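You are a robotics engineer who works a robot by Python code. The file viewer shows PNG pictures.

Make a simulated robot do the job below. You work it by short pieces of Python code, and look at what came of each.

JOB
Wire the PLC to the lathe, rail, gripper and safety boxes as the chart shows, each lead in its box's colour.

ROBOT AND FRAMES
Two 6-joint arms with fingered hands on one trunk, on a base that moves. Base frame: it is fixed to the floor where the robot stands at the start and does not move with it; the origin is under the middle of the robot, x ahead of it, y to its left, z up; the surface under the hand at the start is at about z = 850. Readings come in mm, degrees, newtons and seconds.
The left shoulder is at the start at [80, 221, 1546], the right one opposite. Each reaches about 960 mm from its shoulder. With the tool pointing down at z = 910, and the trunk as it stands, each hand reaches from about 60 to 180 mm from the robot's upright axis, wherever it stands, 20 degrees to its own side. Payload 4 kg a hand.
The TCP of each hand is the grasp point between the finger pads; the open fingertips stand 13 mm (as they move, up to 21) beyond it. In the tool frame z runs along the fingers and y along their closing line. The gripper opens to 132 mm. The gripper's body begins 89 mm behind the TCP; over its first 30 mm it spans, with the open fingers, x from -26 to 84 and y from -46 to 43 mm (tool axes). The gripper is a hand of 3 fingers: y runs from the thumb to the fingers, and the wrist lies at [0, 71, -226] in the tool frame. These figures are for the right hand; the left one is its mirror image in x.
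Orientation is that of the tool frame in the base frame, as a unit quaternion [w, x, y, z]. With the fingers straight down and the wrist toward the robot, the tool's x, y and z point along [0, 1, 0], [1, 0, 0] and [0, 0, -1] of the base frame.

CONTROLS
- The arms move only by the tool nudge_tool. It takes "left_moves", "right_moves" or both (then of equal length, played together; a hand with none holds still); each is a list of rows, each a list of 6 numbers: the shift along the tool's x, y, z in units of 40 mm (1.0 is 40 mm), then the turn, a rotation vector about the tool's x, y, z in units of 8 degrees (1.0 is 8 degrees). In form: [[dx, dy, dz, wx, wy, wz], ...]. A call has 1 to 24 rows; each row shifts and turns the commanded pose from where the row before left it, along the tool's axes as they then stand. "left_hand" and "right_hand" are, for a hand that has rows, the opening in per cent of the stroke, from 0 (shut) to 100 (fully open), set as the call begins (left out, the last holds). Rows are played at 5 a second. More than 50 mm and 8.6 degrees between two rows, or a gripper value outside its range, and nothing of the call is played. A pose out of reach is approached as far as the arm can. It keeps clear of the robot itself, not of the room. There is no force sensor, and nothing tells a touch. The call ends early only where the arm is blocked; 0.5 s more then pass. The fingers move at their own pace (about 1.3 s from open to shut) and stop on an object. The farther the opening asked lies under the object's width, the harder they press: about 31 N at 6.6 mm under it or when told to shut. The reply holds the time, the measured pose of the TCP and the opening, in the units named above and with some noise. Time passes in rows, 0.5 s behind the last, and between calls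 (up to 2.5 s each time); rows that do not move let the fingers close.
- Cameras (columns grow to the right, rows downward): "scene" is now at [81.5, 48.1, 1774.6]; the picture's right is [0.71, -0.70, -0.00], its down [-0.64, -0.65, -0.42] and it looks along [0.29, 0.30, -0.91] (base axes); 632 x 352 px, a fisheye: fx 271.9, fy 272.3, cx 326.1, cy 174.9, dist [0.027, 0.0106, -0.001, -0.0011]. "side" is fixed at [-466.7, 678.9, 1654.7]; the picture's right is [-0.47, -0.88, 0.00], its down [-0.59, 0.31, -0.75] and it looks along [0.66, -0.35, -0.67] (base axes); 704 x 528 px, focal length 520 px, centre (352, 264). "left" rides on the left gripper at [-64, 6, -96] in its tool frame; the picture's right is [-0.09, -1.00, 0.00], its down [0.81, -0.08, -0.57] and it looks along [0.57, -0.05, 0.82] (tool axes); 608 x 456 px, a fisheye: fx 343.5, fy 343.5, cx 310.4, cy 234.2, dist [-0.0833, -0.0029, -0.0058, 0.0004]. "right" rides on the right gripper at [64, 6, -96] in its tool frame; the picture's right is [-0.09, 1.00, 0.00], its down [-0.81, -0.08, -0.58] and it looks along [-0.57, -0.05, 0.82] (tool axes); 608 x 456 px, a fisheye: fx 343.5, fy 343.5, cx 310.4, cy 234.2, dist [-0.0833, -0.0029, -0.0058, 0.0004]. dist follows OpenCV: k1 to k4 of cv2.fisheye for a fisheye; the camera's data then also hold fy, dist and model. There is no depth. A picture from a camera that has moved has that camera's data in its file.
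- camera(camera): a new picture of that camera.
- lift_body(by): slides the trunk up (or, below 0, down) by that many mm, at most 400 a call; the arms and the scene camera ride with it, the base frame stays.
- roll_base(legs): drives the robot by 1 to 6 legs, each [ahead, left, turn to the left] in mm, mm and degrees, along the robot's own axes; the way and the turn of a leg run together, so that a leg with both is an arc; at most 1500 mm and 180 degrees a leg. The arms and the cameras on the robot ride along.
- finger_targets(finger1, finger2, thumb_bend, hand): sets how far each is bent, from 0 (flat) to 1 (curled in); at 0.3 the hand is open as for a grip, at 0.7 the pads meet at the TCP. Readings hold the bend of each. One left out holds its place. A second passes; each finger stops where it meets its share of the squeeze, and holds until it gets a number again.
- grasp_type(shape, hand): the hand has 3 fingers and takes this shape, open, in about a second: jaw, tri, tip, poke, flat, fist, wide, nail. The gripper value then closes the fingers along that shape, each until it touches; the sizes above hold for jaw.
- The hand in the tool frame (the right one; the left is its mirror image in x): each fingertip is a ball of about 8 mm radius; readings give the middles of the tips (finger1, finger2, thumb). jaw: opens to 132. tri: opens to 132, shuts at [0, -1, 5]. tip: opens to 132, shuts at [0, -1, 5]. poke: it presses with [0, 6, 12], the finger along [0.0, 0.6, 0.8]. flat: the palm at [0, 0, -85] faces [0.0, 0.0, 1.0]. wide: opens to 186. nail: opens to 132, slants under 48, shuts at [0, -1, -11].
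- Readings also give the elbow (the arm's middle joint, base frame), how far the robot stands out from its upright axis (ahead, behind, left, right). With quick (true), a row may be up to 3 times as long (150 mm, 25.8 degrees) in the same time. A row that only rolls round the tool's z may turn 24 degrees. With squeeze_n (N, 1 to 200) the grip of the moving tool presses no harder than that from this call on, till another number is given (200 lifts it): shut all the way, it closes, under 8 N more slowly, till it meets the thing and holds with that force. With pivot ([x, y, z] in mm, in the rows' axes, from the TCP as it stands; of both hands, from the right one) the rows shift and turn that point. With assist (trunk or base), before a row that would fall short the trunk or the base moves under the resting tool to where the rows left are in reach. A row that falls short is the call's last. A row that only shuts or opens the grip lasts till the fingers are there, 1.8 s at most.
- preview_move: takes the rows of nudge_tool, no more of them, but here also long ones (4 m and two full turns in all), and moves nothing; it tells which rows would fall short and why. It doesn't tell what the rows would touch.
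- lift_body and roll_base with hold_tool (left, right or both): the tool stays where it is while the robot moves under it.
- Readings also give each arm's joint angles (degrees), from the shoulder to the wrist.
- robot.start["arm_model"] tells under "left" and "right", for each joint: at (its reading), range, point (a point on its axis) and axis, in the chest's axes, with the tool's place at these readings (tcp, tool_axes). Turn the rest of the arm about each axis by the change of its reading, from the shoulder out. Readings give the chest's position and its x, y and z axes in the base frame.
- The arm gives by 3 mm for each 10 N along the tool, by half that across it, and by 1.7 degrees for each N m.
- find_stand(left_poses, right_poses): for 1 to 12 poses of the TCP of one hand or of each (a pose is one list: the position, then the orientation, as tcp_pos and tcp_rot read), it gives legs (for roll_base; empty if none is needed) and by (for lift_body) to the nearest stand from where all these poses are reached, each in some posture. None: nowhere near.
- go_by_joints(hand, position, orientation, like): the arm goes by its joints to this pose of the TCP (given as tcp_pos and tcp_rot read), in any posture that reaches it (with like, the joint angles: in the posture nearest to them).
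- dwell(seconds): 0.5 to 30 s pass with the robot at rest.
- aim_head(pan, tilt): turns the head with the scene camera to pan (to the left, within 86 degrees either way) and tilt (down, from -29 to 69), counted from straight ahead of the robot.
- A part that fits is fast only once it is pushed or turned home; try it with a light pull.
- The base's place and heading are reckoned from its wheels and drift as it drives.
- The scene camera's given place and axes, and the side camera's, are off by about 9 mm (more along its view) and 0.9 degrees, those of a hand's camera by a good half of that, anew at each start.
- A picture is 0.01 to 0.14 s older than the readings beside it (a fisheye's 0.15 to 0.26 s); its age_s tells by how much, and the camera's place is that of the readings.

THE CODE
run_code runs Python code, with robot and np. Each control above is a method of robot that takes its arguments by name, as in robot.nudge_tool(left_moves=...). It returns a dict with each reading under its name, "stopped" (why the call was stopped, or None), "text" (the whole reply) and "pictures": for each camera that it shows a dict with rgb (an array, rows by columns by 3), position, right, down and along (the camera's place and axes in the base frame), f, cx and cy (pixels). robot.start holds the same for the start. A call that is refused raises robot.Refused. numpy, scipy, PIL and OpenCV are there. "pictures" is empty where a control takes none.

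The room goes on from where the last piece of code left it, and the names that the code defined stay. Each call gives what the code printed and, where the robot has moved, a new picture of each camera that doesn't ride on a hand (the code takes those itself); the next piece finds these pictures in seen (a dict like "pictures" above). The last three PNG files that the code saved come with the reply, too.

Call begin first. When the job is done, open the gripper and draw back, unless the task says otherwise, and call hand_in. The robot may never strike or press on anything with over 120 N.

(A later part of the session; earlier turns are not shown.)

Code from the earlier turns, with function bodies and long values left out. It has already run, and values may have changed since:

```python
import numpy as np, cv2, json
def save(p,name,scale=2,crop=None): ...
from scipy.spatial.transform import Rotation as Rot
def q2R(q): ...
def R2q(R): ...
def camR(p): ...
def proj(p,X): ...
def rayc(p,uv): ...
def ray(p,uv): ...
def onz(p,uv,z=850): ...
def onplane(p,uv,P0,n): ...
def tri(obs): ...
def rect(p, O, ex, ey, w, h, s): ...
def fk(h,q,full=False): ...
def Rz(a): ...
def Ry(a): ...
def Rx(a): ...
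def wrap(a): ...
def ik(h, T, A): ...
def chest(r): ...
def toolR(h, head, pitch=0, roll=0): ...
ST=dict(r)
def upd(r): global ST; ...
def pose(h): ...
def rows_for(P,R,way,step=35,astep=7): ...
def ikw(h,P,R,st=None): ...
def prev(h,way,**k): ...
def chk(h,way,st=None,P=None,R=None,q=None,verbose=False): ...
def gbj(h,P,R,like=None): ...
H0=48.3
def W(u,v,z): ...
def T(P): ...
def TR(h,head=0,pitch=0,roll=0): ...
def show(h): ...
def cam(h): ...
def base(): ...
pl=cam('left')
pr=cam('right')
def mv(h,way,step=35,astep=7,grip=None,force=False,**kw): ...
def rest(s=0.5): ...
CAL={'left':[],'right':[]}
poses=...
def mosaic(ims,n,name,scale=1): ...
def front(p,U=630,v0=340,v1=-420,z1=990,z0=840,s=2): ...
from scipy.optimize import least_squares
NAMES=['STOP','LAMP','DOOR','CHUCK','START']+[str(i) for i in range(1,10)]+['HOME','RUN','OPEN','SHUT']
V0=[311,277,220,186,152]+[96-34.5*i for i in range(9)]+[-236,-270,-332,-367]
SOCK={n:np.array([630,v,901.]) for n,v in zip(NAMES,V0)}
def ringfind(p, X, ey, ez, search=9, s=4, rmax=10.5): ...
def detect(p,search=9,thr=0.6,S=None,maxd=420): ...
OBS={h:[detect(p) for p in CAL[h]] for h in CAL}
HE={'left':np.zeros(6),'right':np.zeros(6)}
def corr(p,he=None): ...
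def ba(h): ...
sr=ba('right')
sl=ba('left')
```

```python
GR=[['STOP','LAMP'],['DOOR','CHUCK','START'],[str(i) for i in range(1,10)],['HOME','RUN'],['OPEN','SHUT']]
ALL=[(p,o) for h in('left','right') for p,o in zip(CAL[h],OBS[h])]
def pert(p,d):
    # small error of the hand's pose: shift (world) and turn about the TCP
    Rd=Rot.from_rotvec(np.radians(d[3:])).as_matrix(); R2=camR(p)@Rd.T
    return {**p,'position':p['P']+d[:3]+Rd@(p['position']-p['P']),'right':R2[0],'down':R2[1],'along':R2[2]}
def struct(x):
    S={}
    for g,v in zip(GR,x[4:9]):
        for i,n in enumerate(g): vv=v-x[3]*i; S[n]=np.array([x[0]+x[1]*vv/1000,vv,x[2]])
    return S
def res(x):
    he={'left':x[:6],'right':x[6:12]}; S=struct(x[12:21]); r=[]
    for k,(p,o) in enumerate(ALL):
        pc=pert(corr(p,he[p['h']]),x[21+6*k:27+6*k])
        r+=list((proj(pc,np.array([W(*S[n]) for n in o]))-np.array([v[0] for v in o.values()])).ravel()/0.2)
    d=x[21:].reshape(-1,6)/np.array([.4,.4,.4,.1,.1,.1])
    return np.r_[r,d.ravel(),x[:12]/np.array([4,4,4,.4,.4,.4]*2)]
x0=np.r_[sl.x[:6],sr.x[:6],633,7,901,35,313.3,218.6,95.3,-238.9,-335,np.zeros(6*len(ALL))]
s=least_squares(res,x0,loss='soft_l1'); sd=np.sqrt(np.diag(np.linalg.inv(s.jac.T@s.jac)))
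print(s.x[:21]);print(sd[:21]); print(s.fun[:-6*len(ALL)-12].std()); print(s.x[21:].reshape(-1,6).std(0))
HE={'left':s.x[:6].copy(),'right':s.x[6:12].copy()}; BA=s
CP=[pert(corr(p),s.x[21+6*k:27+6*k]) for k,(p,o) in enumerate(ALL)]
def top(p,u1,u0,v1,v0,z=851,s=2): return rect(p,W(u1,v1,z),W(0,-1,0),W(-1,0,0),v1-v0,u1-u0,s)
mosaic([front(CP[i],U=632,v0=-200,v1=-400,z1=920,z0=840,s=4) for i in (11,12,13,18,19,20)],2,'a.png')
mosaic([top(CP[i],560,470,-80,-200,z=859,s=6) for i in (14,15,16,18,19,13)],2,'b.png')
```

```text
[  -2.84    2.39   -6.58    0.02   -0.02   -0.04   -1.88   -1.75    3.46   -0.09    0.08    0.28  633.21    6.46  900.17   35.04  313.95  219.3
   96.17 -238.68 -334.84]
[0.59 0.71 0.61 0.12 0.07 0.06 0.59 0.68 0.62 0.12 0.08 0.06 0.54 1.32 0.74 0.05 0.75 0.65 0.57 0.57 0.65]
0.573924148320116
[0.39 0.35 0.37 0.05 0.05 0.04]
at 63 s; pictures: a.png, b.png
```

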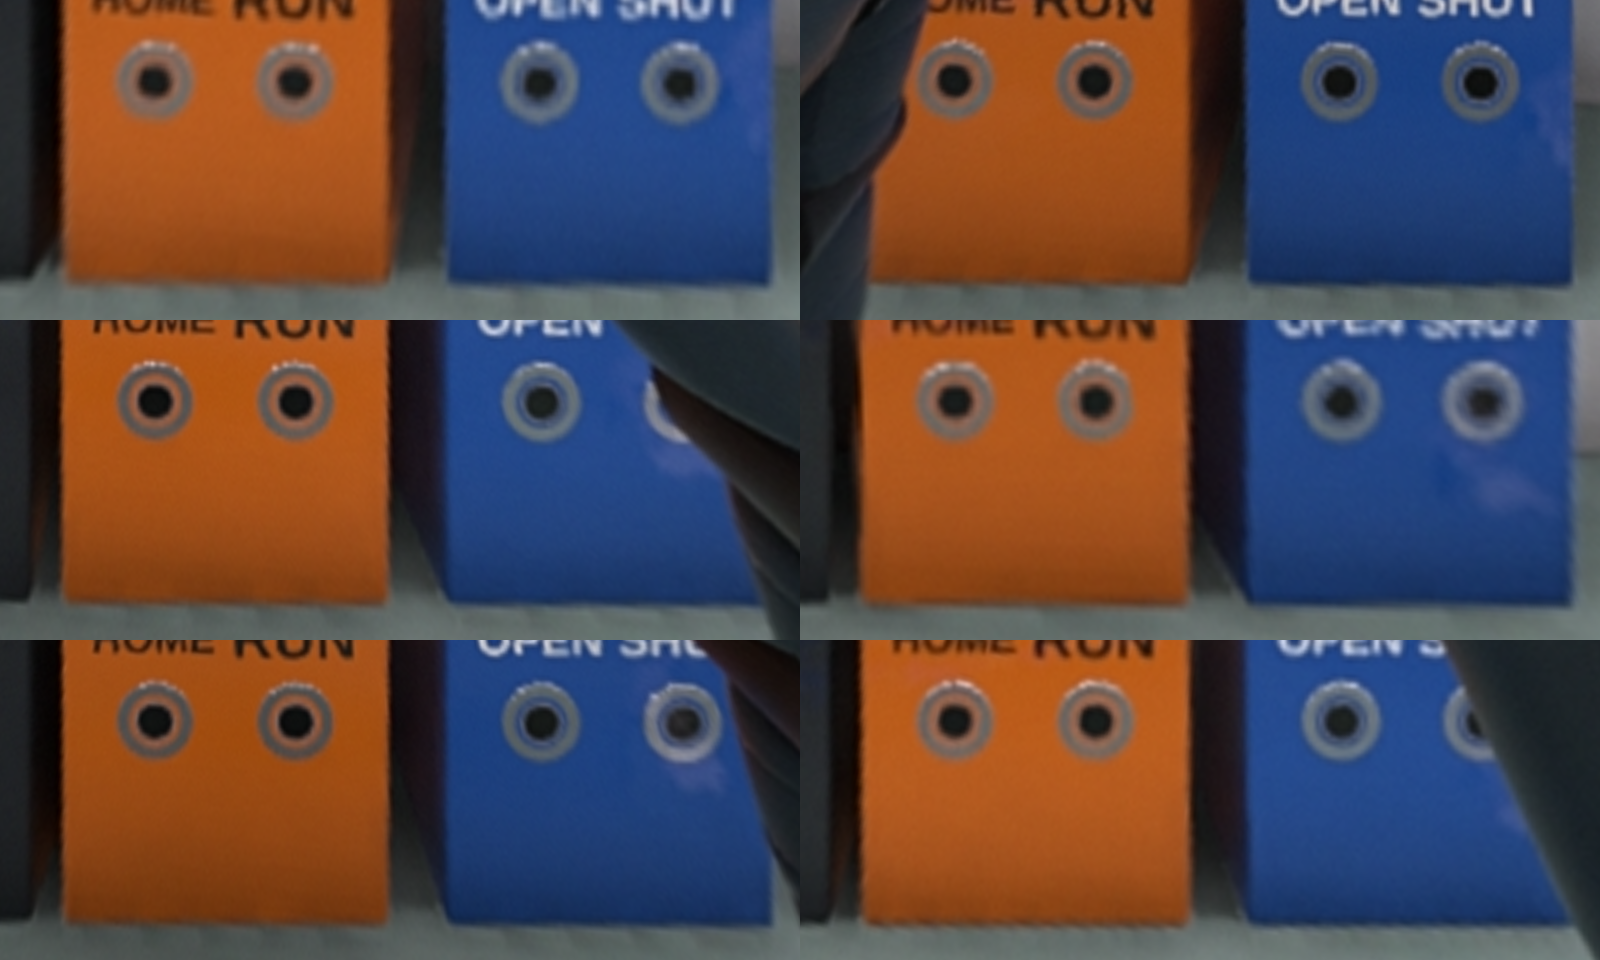

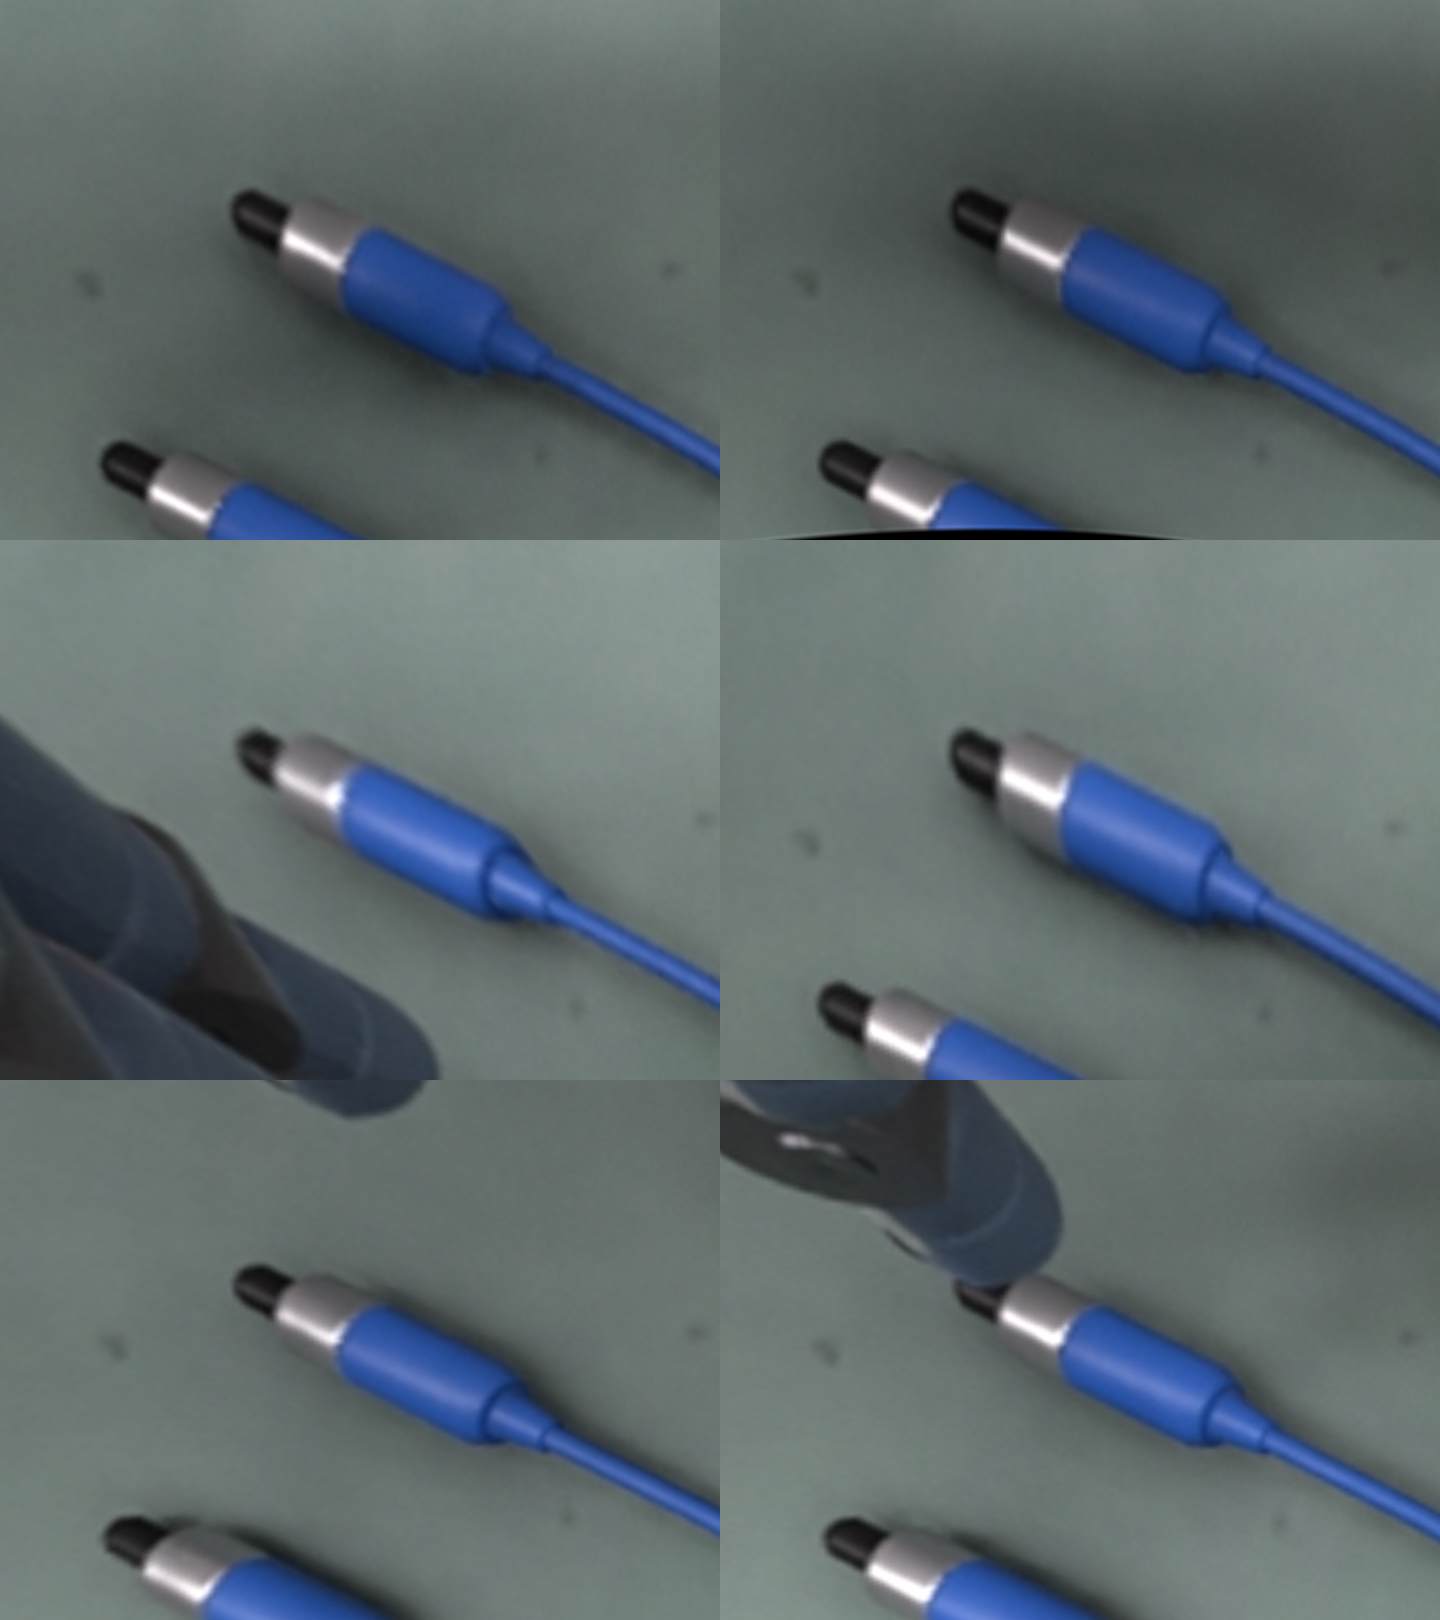

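```python
xs=BA.x[12:21]; S_=struct(xs); SW={n:W(*X) for n,X in S_.items()}
TF=dict(o=np.zeros(3),a=H0-np.degrees(np.arctan(xs[1]/1000)))
def W(u,v,z): return Rz(np.radians(TF['a']))@np.array([u,v,z],float)+TF['o']
def Wd(u,v,z): return Rz(np.radians(TF['a']))@np.array([u,v,z],float)
def T(P): return (np.asarray(P,float)-TF['o'])@Rz(np.radians(TF['a']))
def Td(P): return np.asarray(P,float)@Rz(np.radians(TF['a']))
def TR(h,head=0,pitch=0,roll=0): return toolR(h,head+TF['a'],pitch,roll)
def show(h):
    P,R=pose(h); f=R[:,0]*(1 if h=='left' else -1)
    print(h,'UVZ',T(P),'head %.1f'%wrap(np.degrees(np.arctan2(f[1],f[0]))-TF['a']),'z',Td(R[:,2]),'grip',ST[h+'_grip_width'],'q',ST[h+'_joint angles'])
def base():
    x,y,a=ST['robot x, y, heading']; t=T([x,y,0]); return np.array([t[0],t[1],a-TF['a'],ST['chest position'][2]])
def top(p,u1,u0,v1,v0,z=857.5,s=2): return rect(p,W(u1,v1,z),Wd(0,-1,0),Wd(-1,0,0),v1-v0,u1-u0,s)
def front(p,U=633.2,v0=340,v1=-420,z1=990,z0=840,s=2): return rect(p,W(U,v0,z1),Wd(0,-1,0),Wd(0,0,-1),v0-v1,z1-z0,s)
def detect(p,search=9,thr=0.6,names=None,maxd=420):
    out={}
    for n in (names or SOCK):
        Xw=W(*SOCK[n]); uv=proj(p,Xw[None])[0]
        if not(15<uv[0]<593 and 15<uv[1]<441) or np.linalg.norm(Xw-p['position'])>maxd: continue
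        Y,sc=ringfind(p,Xw,Wd(0,-1,0),Wd(0,0,-1),search)
        if sc>thr: out[n]=(proj(p,Y[None])[0],sc)
    return out
SOCK={n:T(X) for n,X in SW.items()}; print(SOCK)
def cam(h):
    p=robot.camera(camera=h)['pictures'][h]
    if h in('left','right'):
        p['h']=h; p['P'],p['R']=pose(h); p=corr(p)
    return p
def grip(h,g,**k): return upd(robot.nudge_tool(**{h+'_moves':[[0]*6],h+'_hand':g},**k))
ims=[]
for sh in('tri','tip','nail','jaw'):
    upd(robot.grasp_type(shape=sh,hand='right'))
    for g in(30,12):
        grip('right',g); print(sh,g,ST['right_grip_width'],ST['right_fingertips'],ST['right_bend'])
    p=cam('right'); im=p['rgb'].copy()
    for t in ST['right_fingertips']:
        uv=proj(p,(p['P']+p['R']@np.array(t))[None])[0]; cv2.circle(im,tuple(int(round(x)) for x in uv),2,(255,0,0),-1)
    ims.append(im[::-1,::-1])
mosaic(ims,2,'a.png',1.3)
```

```text
{'STOP': array([633.2 , 318.05, 900.17]), 'LAMP': array([633.2 , 283.01, 900.17]), 'DOOR': array([633.2 , 223.4 , 900.17]), 'CHUCK': array([633.2 , 188.36, 900.17]), 'START': array([633.2 , 153.33, 900.17]), '1': array([633.2 , 100.26, 900.17]), '2': array([633.2 ,  65.23, 900.17]), '3': array([633.2 ,  30.19, 900.17]), '4': array([633.2 ,  -4.85, 900.17]), '5': array([633.2 , -39.89, 900.17]), '6': array([633.2 , -74.93, 900.17]), '7': array([ 633.2 , -109.96,  900.17]), '8': array([ 633.2 , -145.  ,  900.17]), '9': array([ 633.2 , -180.04,  900.17]), 'HOME': array([ 633.2 , -234.59,  900.17]), 'RUN': array([ 633.2 , -269.63,  900.17]), 'OPEN': array([ 633.2 , -330.75,  900.17]), 'SHUT': array([ 633.2 , -365.79,  900.17])}
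tri 30 40.5 [[11.5, 26.3, 5.3], [-11.9, 27.0, 4.2], [1.3, -29.0, 3.4]] [0.59, 0.59, 0.58]
tri 12 15.5 [[11.7, 15.1, 4.4], [-12.2, 15.3, 4.8], [0.0, -17.0, 3.8]] [0.66, 0.66, 0.65]
tip 30 39.4 [[12.3, 26.3, 5.2], [-12.1, 26.7, 5.0], [0.3, -27.6, 4.9]] [0.58, 0.58, 0.58]
tip 12 15.4 [[11.8, 14.8, 6.0], [-12.3, 15.9, 4.6], [-0.2, -16.7, 4.2]] [0.66, 0.65, 0.65]
nail 30 40.7 [[12.2, 28.4, -9.7], [-12.2, 29.4, -10.3], [-0.4, -28.8, -12.1]] [0.61, 0.61, 0.48]
nail 12 15.4 [[12.0, 15.7, -10.8], [-12.1, 15.1, -11.0], [-0.3, -17.0, -12.3]] [0.71, 0.71, 0.51]
jaw 30 38.2 [[12.5, 26.8, 5.6], [-12.0, 26.8, 4.7], [0.2, -27.7, 4.1]] [0.59, 0.58, 0.58]
jaw 12 13.7 [[11.8, 15.1, 5.1], [-11.6, 15.1, 5.2], [0.1, -15.6, 3.8]] [0.66, 0.66, 0.66]
at 81 s; pictures: scene, side, a.png
```

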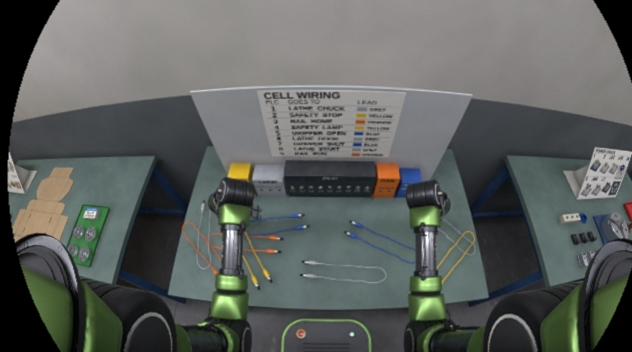

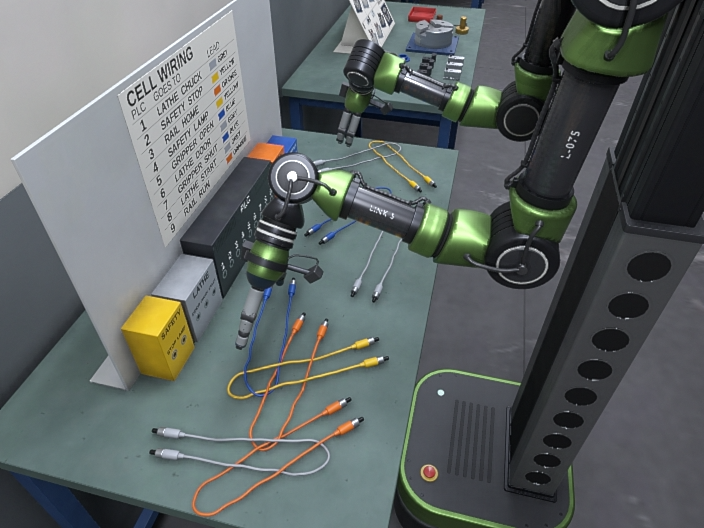

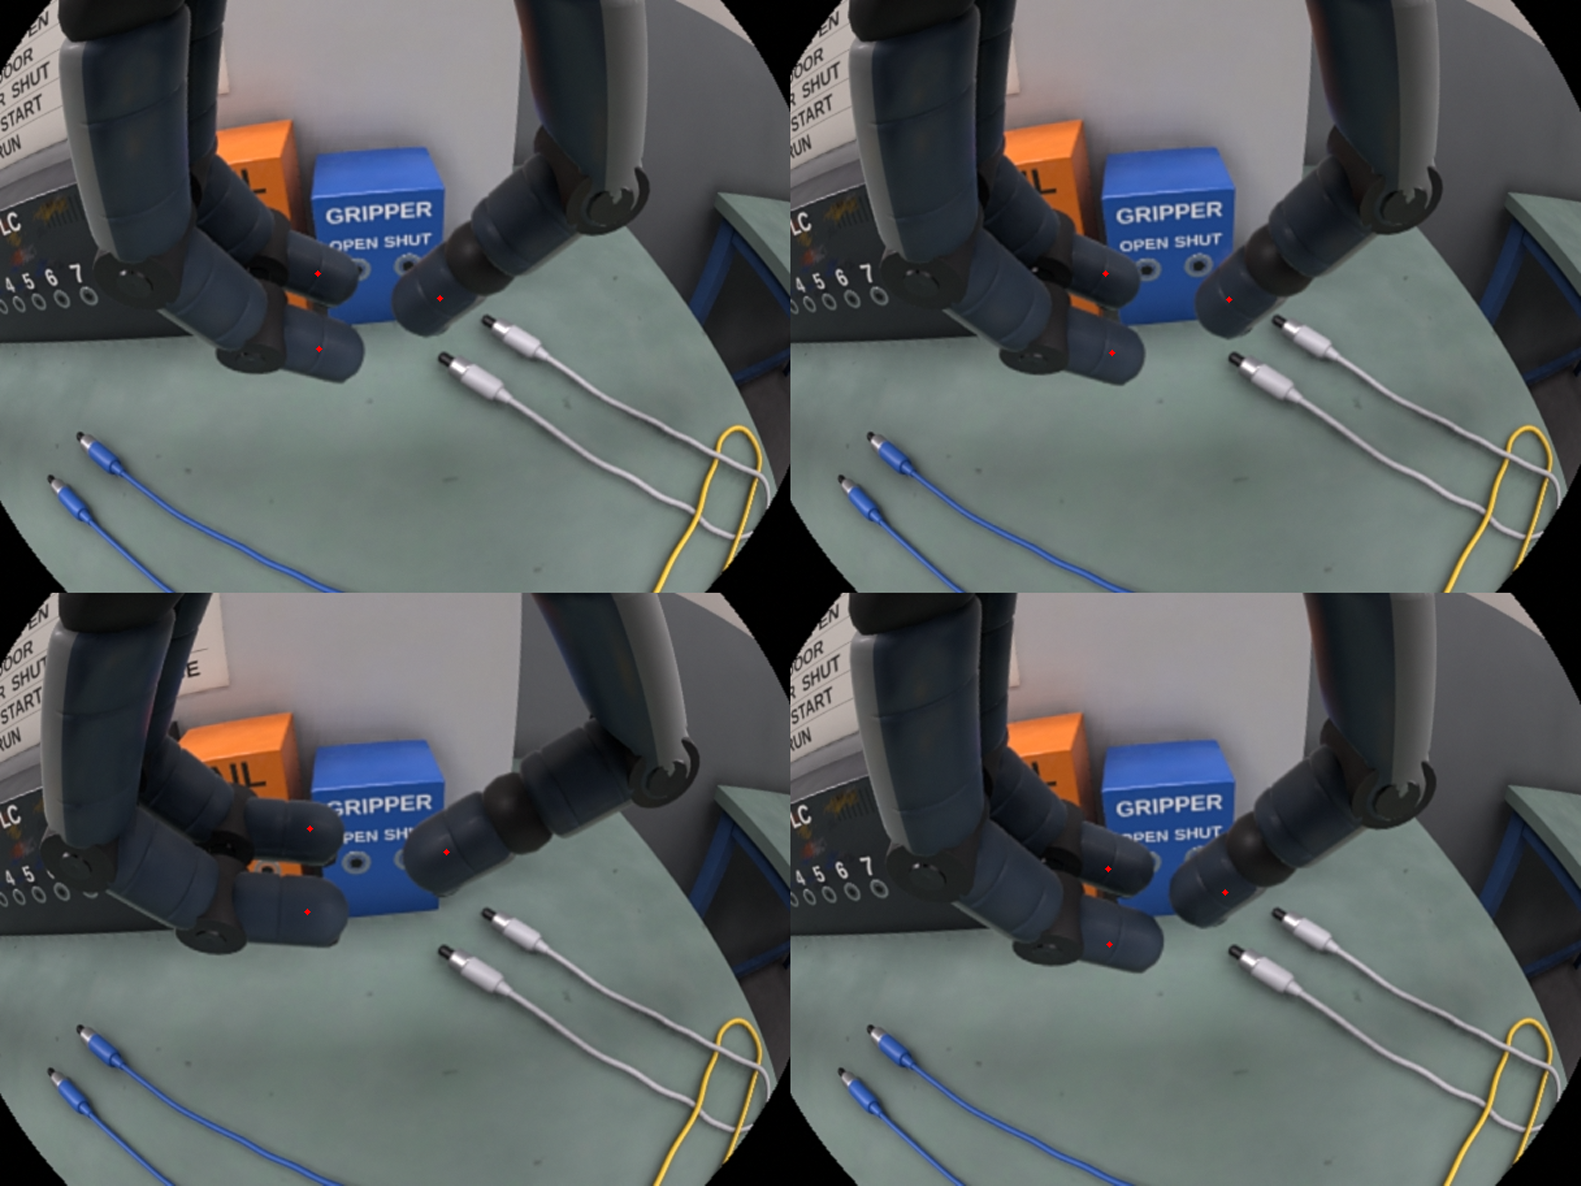

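```python
for w in [(W(450,120,990),TR('left',-90,45)),(W(450,100,990),TR('left',-90,55))]: print(chk('left',[w]))
for w in [(W(450,-100,1000),TR('right',0,0)),(W(450,-100,980),TR('right',90,0))]: print(chk('right',[w]))
print(chk('right',[(W(450,-100,980),TR('right',0,10)),(W(450,-100,980),TR('right',90,0))]))
print(chk('right',[(W(450,-100,980),TR('right',0,10)),(W(450,-100,980),TR('right',90,20))]))
```

```text
(-6.7, 356.8, array([ 16.81,  -7.52,   0.  , 100.52,  51.37, -64.38, 169.19]))
(-6.6, 356.7, array([ 17.67,  -6.82,   0.  ,  94.79,  61.95, -63.93, 166.82]))
(-4.4, 2.5, array([ -30.5 ,   11.01,    0.  ,   92.03,  -39.68, -119.39,  -74.41]))
(20.5, 2.3, array([ -26.49,   -3.9 ,    0.  ,  106.28,  -18.38,  -66.33, -151.51]))
(2.9, 3.5, array([ -26.49,   -3.9 ,    0.  ,  106.28,  -18.38,  -66.33, -151.51]))
(2.9, 4.5, array([ -14.36,   -8.21,    0.  ,  108.31,    6.36,  -56.29, -159.59]))
at 81 s; pictures: none, as the robot has not moved
```

```python
c=np.array([500,-90,1000.])
d=np.array([np.cos(np.radians(-60)),np.sin(np.radians(-60)),0])
wl=(W(*(c-d*170+[0,0,-30])),TR('left',-60,50)); print(chk('left',[wl]))
w1=(W(*c),TR('right',30,0)); w2=(W(*c),TR('right',120,0)); print(chk('right',[w1,w2]))
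if chk('left',[wl])[0]>1 and chk('right',[w1,w2])[0]>1:
    mv('right',w1); mv('left',wl); rest()
    a=cam('left'); P,R=pose('right')
    i1=rect(a,P+R@np.array([-80,15,-200]),R[:,0],R[:,2],200,230,4)
    mv('right',w2); rest(); b=cam('left'); P,R=pose('right')
    i2=rect(b,P+R@np.array([-12,-100,-200]),R[:,1],R[:,2],200,230,4)
    mosaic([i1,i2],2,'a.png'); mosaic([a['rgb'][::-1,::-1],b['rgb'][::-1,::-1]],2,'b.png',1.3)
```

```text
(26.7, 7.0, array([  -3.14,  -25.85,    0.  ,  109.25,   19.63,  -24.33, -140.97]))
(-7.9, 356.2, array([-19.42,   3.27,   0.  , 101.71,   7.43, -65.37, 168.82]))
at 81 s; pictures: none, as the robot has not moved
```

```python
c=np.array([500,-130,980.])
d=np.array([np.cos(np.radians(-70)),np.sin(np.radians(-70)),0])
wl=(W(*(c-d*170+[0,0,-10])),TR('left',-70,50)); print(chk('left',[wl]))
w1=(W(*c),TR('right',15,0)); w2=(W(*c),TR('right',102,0)); print(chk('right',[w1,w2]))
if chk('left',[wl])[0]>1 and chk('right',[w1,w2])[0]>1:
    mv('right',w1); mv('left',wl); rest()
    a=cam('left'); P,R=pose('right')
    i1=rect(a,P+R@np.array([-80,15,-200]),R[:,0],R[:,2],200,230,4)
    mv('right',w2); rest(); b=cam('left'); P,R=pose('right')
    i2=rect(b,P+R@np.array([-12,-100,-200]),R[:,1],R[:,2],200,230,4)
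    mosaic([i1,i2],2,'a.png'); mosaic([a['rgb'][::-1,::-1],b['rgb'][::-1,::-1]],2,'b.png',1.3)
```

```text
(14.4, 6.2, array([  -3.36,  -18.52,    0.  ,  104.22,   33.48,  -30.8 , -157.61]))
(-2.2, 3.9, array([ -17.11,    0.83,    0.  ,  101.16,   -3.79,  -61.88, -174.25]))
at 81 s; pictures: none, as the robot has not moved
```

```python
w2=(W(*c),TR('right',95,0)); print(chk('right',[w1,w2]))
if chk('left',[wl])[0]>1 and chk('right',[w1,w2])[0]>1:
    mv('right',w1); mv('left',wl); rest()
    a=cam('left'); P,R=pose('right')
    i1=rect(a,P+R@np.array([-80,15,-200]),R[:,0],R[:,2],200,230,4)
    mv('right',w2); rest(); b=cam('left'); P,R=pose('right')
    i2=rect(b,P+R@np.array([-12,-100,-200]),R[:,1],R[:,2],200,230,4)
    mosaic([i1,i2],2,'a.png'); mosaic([a['rgb'][::-1,::-1],b['rgb'][::-1,::-1]],2,'b.png',1.3)
```

```text
(6.8, 3.8, array([ -18.37,    1.04,    0.  ,  100.92,   -9.71,  -62.8 , -165.18]))
at 91 s; pictures: scene, side, a.png, b.png
```

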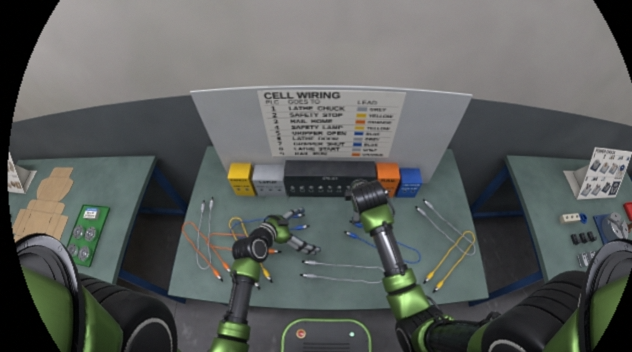

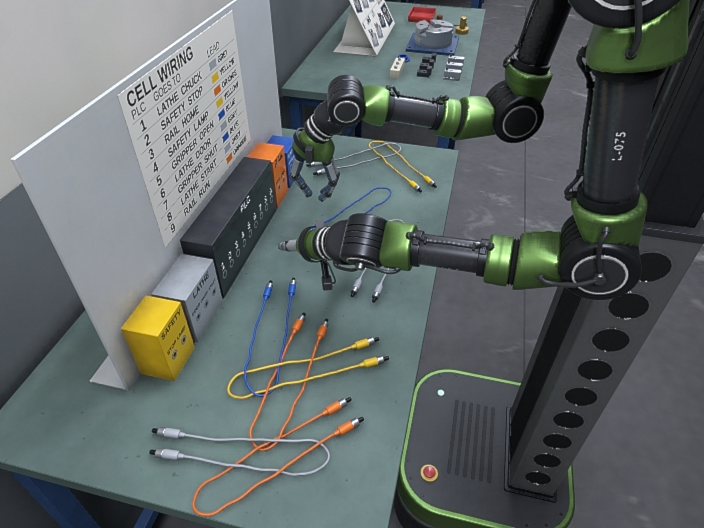

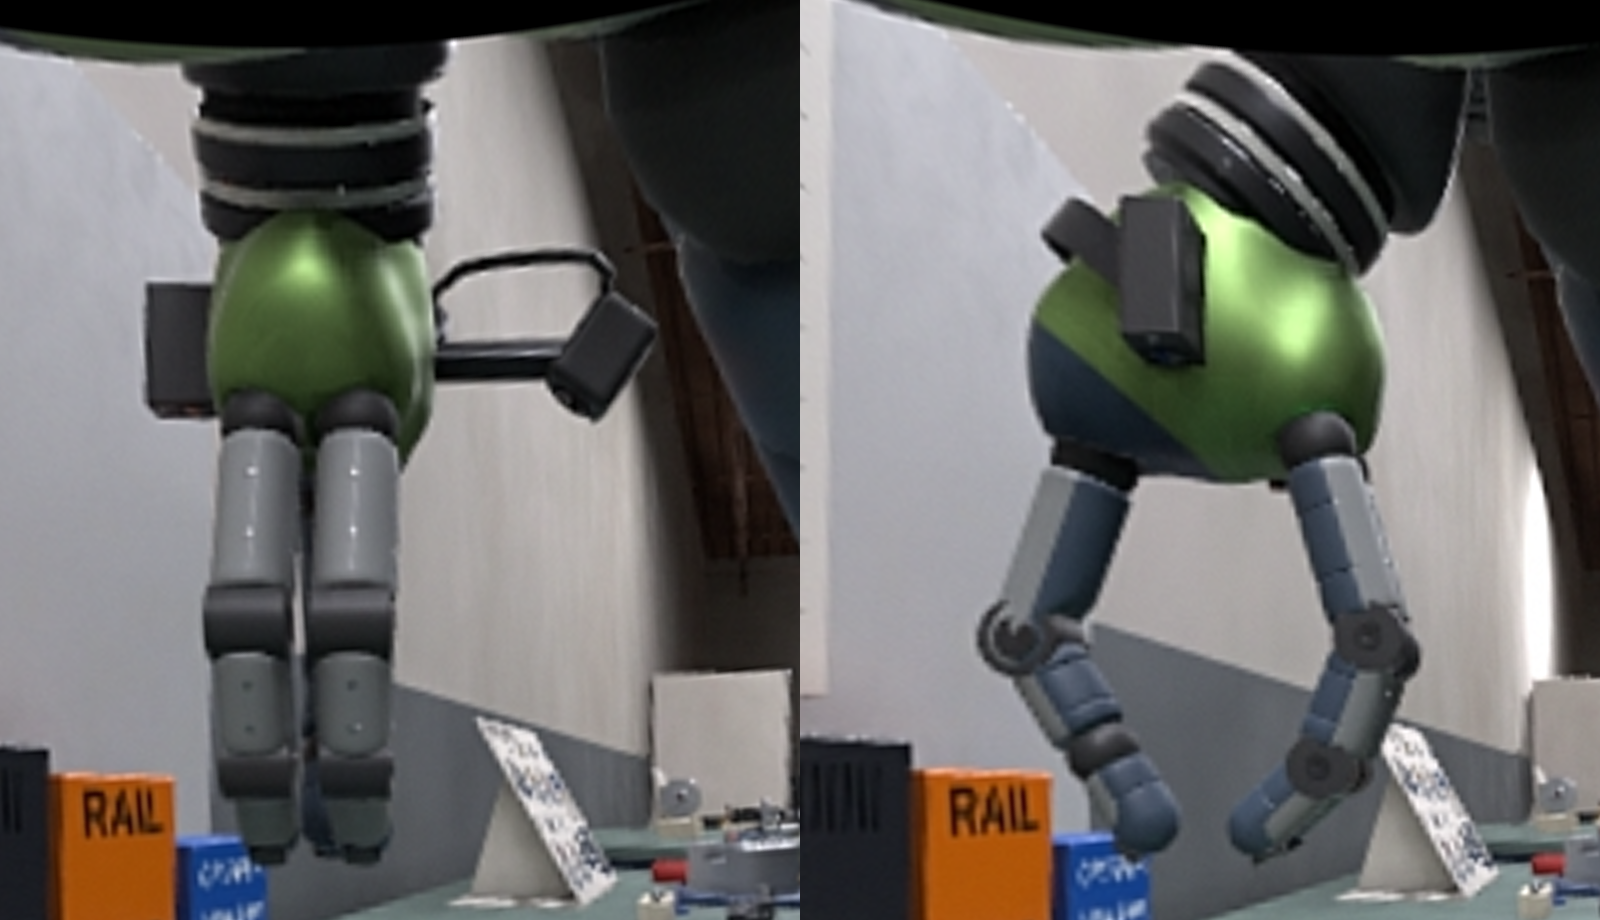

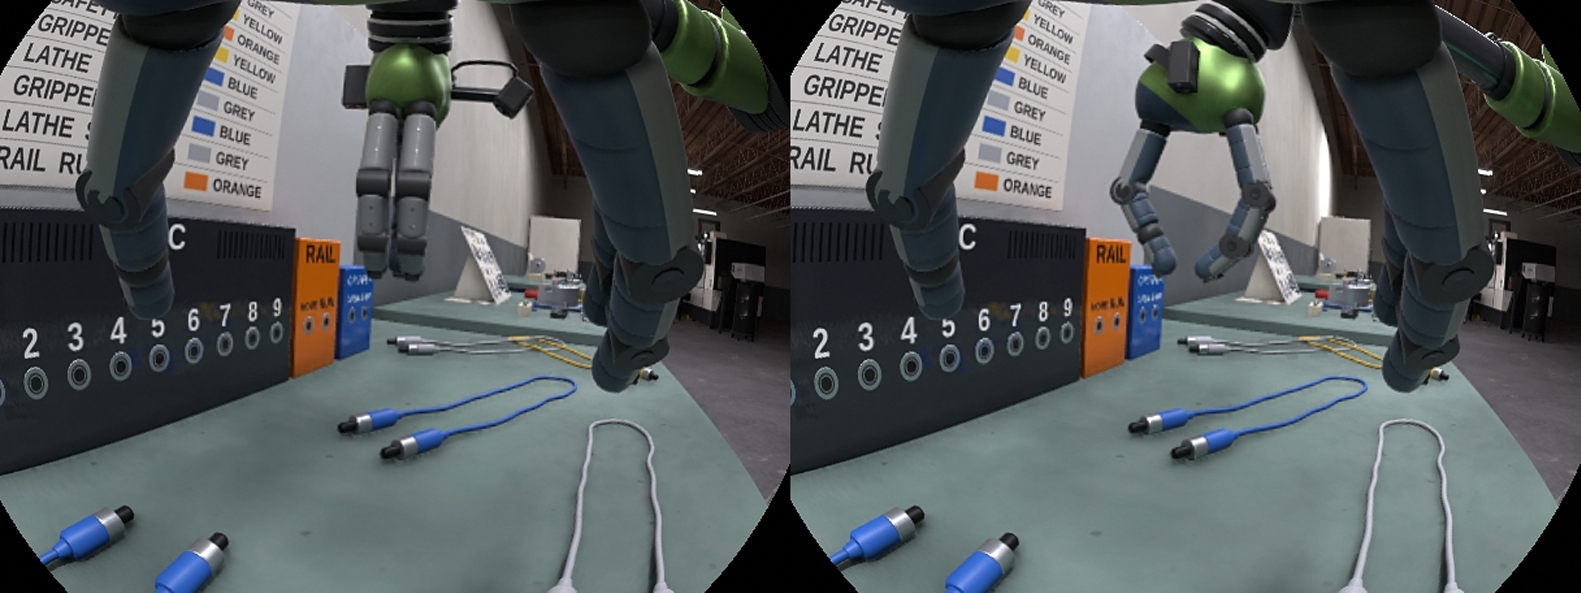

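```python
mv('right',(W(450,-300,1000),TR('right',30,10)),grip=100)
def lookat(h,u,v,head,dist=190,pitch=5,down=20):
    # pose with the camera `dist` from bench point (u,v), which lies `down` degrees off the vertical
    R=TR(h,head,pitch); f=Wd(np.cos(np.radians(head)),np.sin(np.radians(head)),0)
    C=W(u,v,850)+dist*(np.array([0,0,1])*np.cos(np.radians(down))-f*np.sin(np.radians(down)))
    return (C-R@np.array([-64 if h=='left' else 64,6,-96]),R)
ims=[]
for h,u,v,hd in [('left',480,280,-30),('left',410,400,-30),('right',410,-540,30)]:
    w=lookat(h,u,v,hd,dist=200,down=20); print(T(w[0]),chk(h,[w]))
    mv(h,w); rest(); p=cam(h); ims.append(top(p,u+100,u-100,v+120,v-120,z=852,s=6))
for i,im in enumerate(ims): save(im,f'c{i}.png',1)
```

```text
[486.22 283.34 947.88] (17.8, 5.0, array([   7.4 ,   -0.77,    0.  ,   97.29,  -30.32,  -69.11, -121.63]))
[416.22 403.34 947.88] (28.7, 2.5, array([  28.96,   -5.32,    0.  ,  102.12,  -18.42,  -60.38, -143.32]))
[ 416.22 -543.34  947.88] (19.3, 2.5, array([  37.61,   -0.04,    0.  ,   96.65,  -12.52,  -57.94, -152.74]))
at 101 s; pictures: scene, side, c0.png, c1.png, c2.png
```

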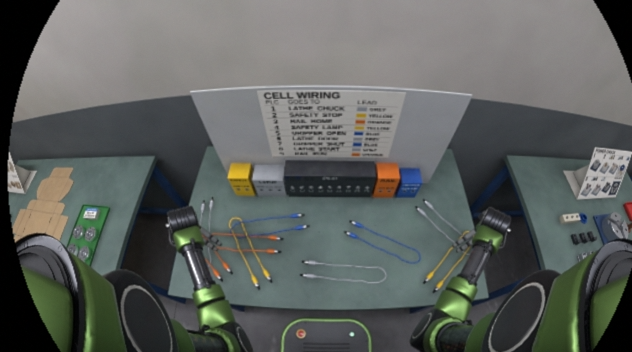

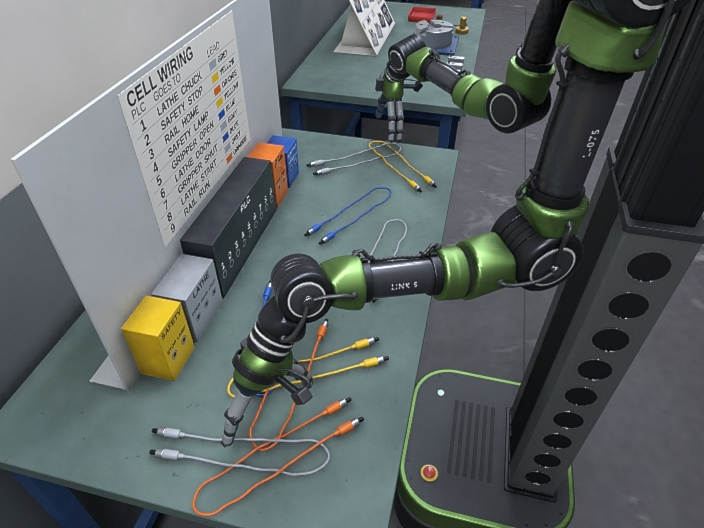

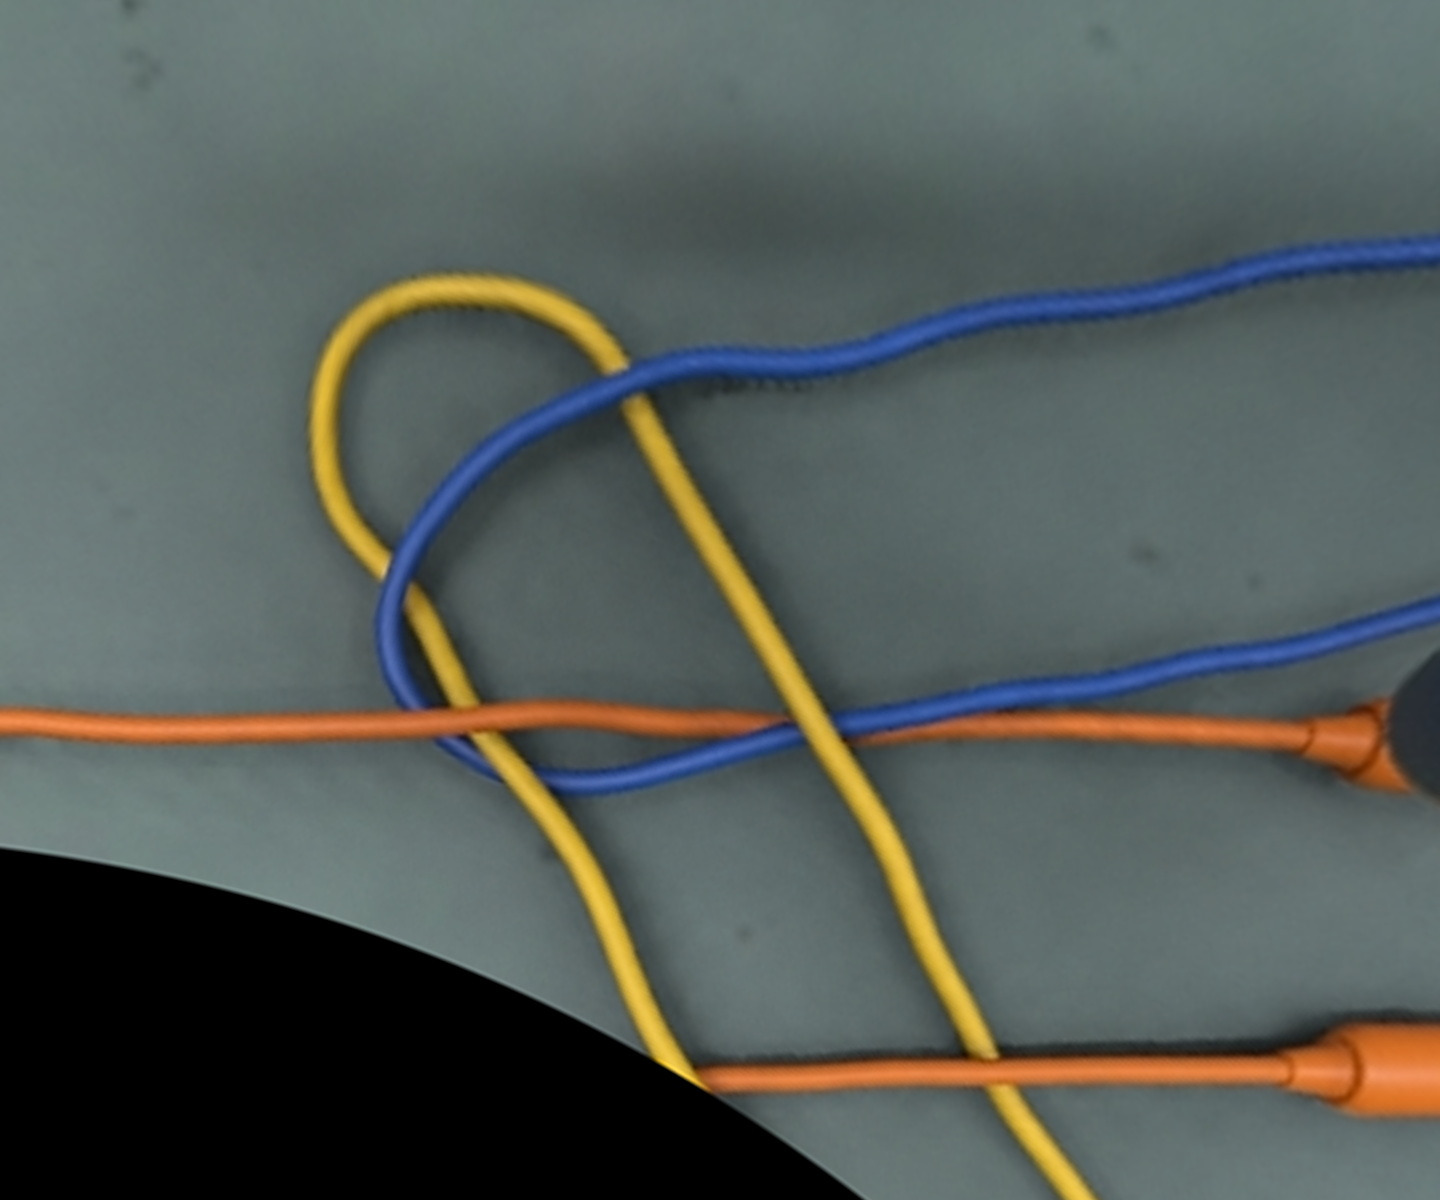

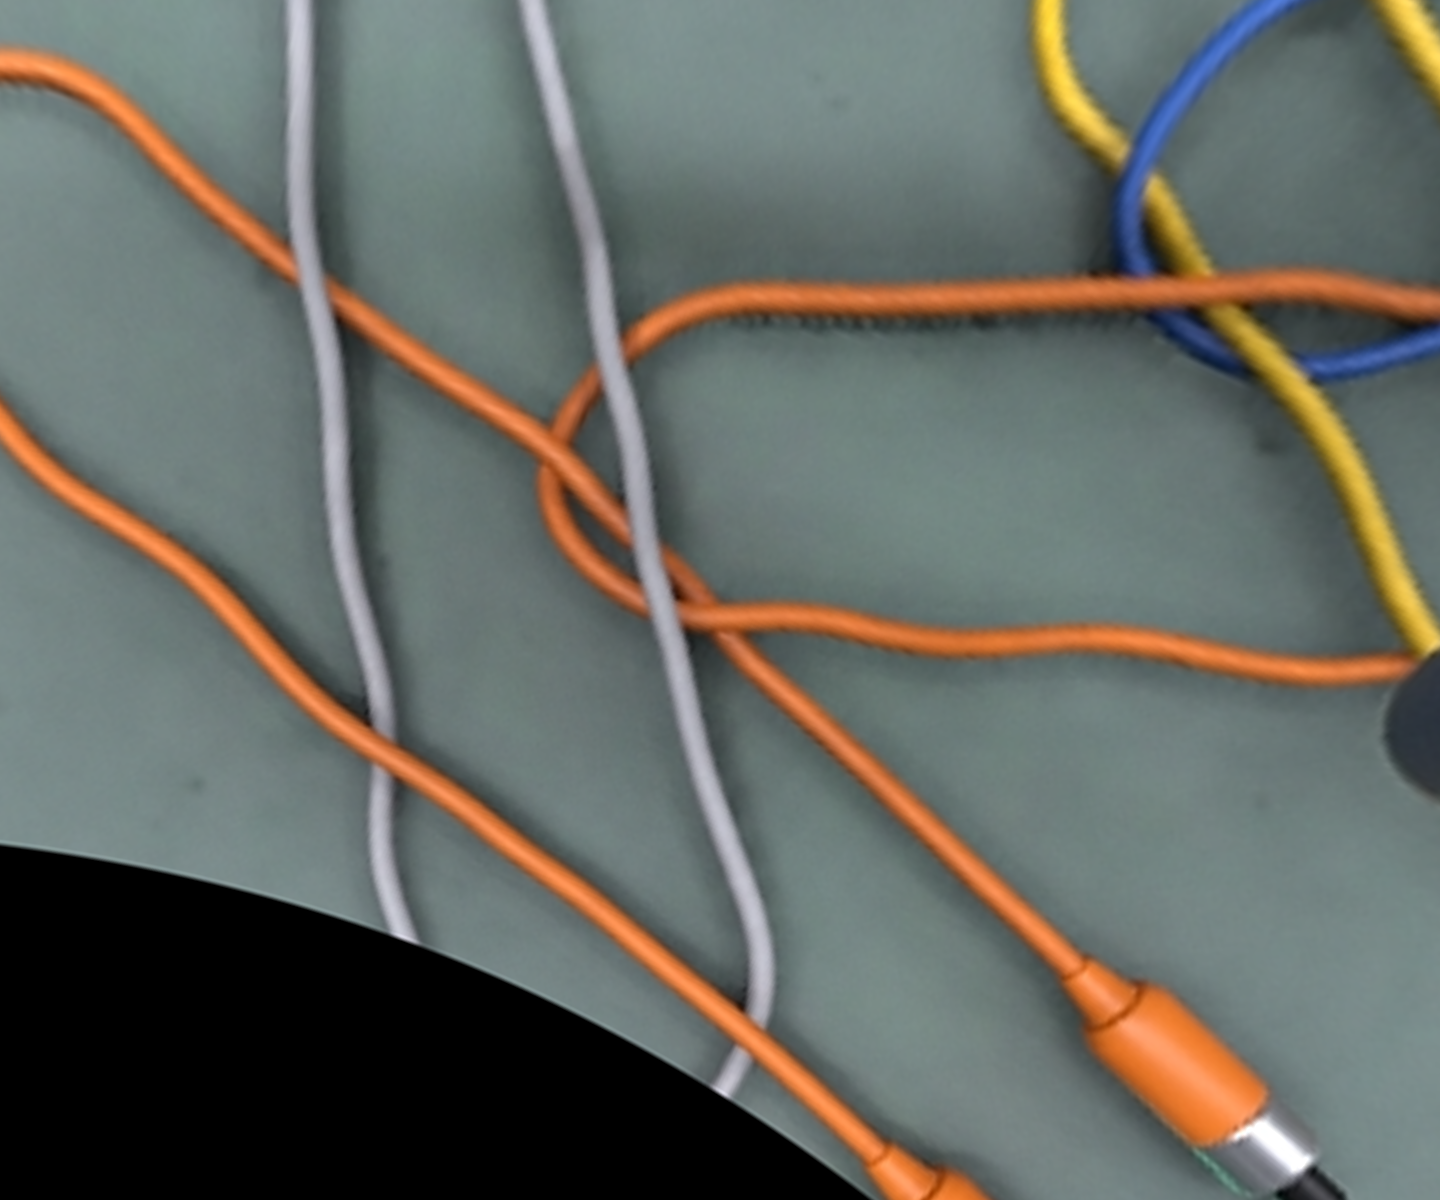

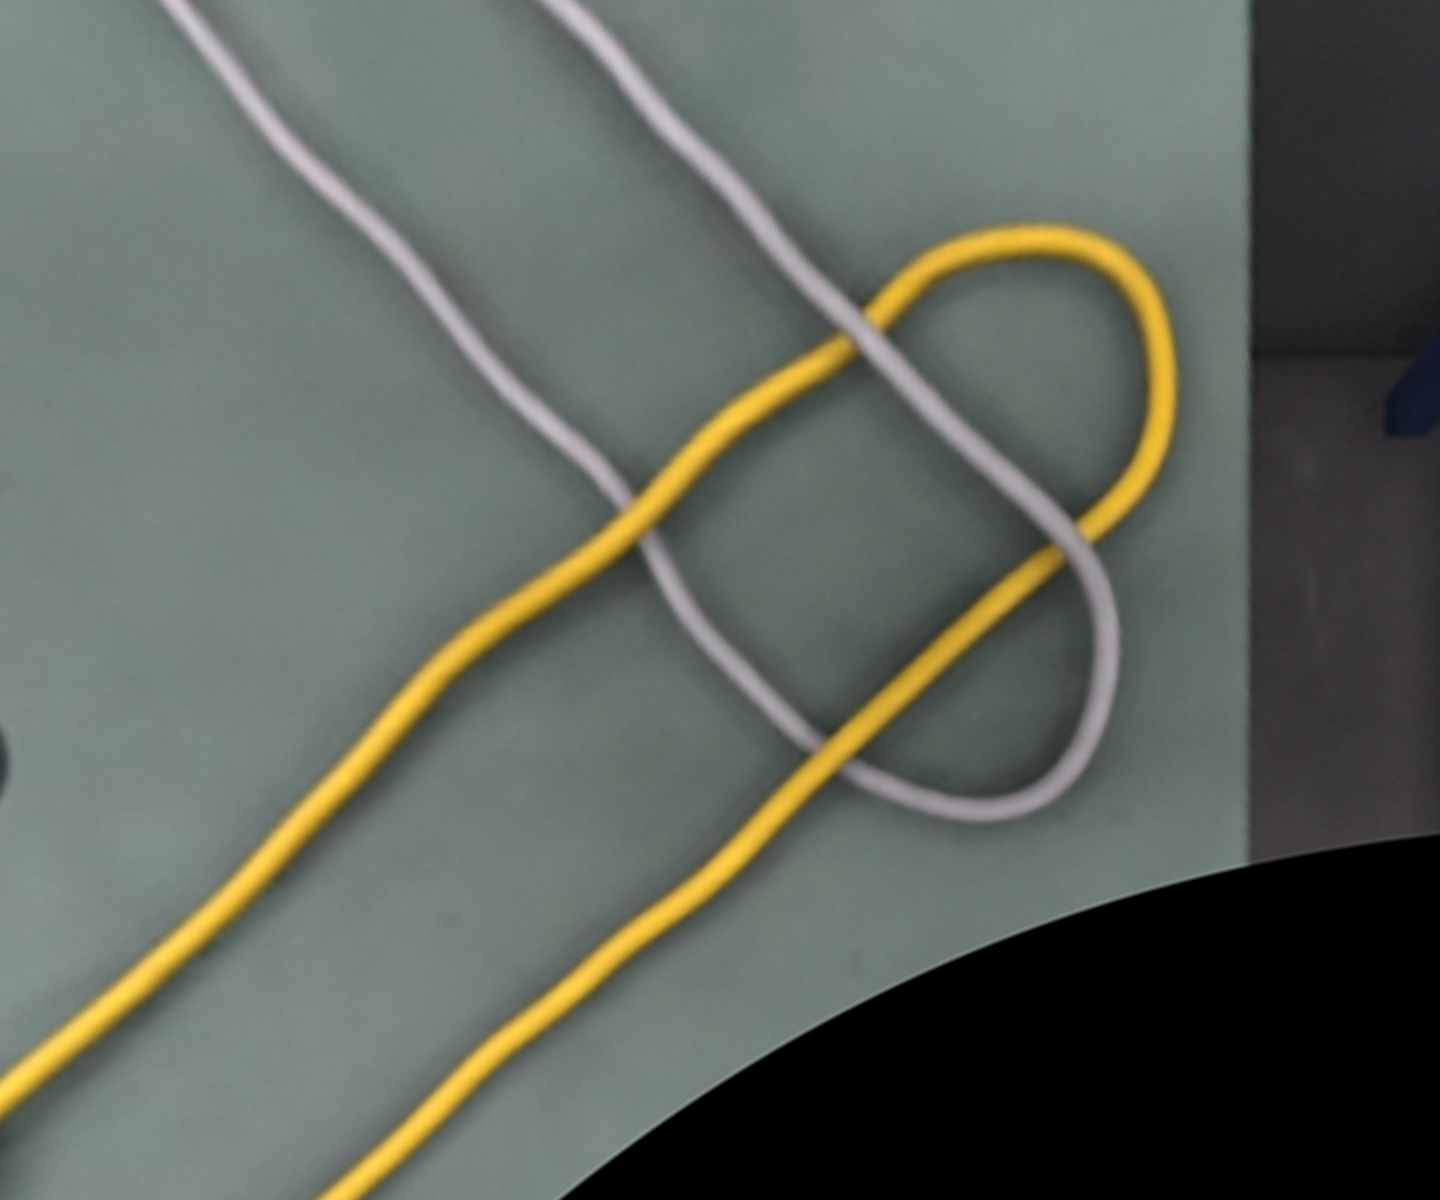

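```python
mv('left',(W(430,330,1010),TR('left',-25,10)))
p=CP[14]; save(top(p,560,440,-70,-210,s=8),'a.png',1)
PV=[]
for w in [(W(470,-200,1000),TR('right',40,5)),(W(510,-100,915),TR('right',62,0)),(W(485,-135,905),TR('right',62,5)),(W(455,-160,915),TR('right',30,5))]:
    print(chk('right',[w])); mv('right',w); rest(); PV.append(cam('right'))
mosaic([top(p,540,450,-80,-190,s=7) for p in PV],2,'b.png')
```

```text
(21.2, 2.5, array([ -15.92,   -2.33,    0.  ,  107.79,  -34.48,  -83.66, -115.02]))
(33.4, 3.4, array([ -26.14,    7.83,    0.  ,   81.8 ,  -34.53,  -67.44, -118.55]))
(49.3, 2.7, array([ -21.43,   -0.19,    0.  ,   89.52,  -30.65,  -61.3 , -120.44]))
(32.2, 3.1, array([-23.59,  -1.14,   0.  ,  92.19, -39.73, -82.83, -92.26]))
at 111 s; pictures: scene, side, a.png, b.png
```

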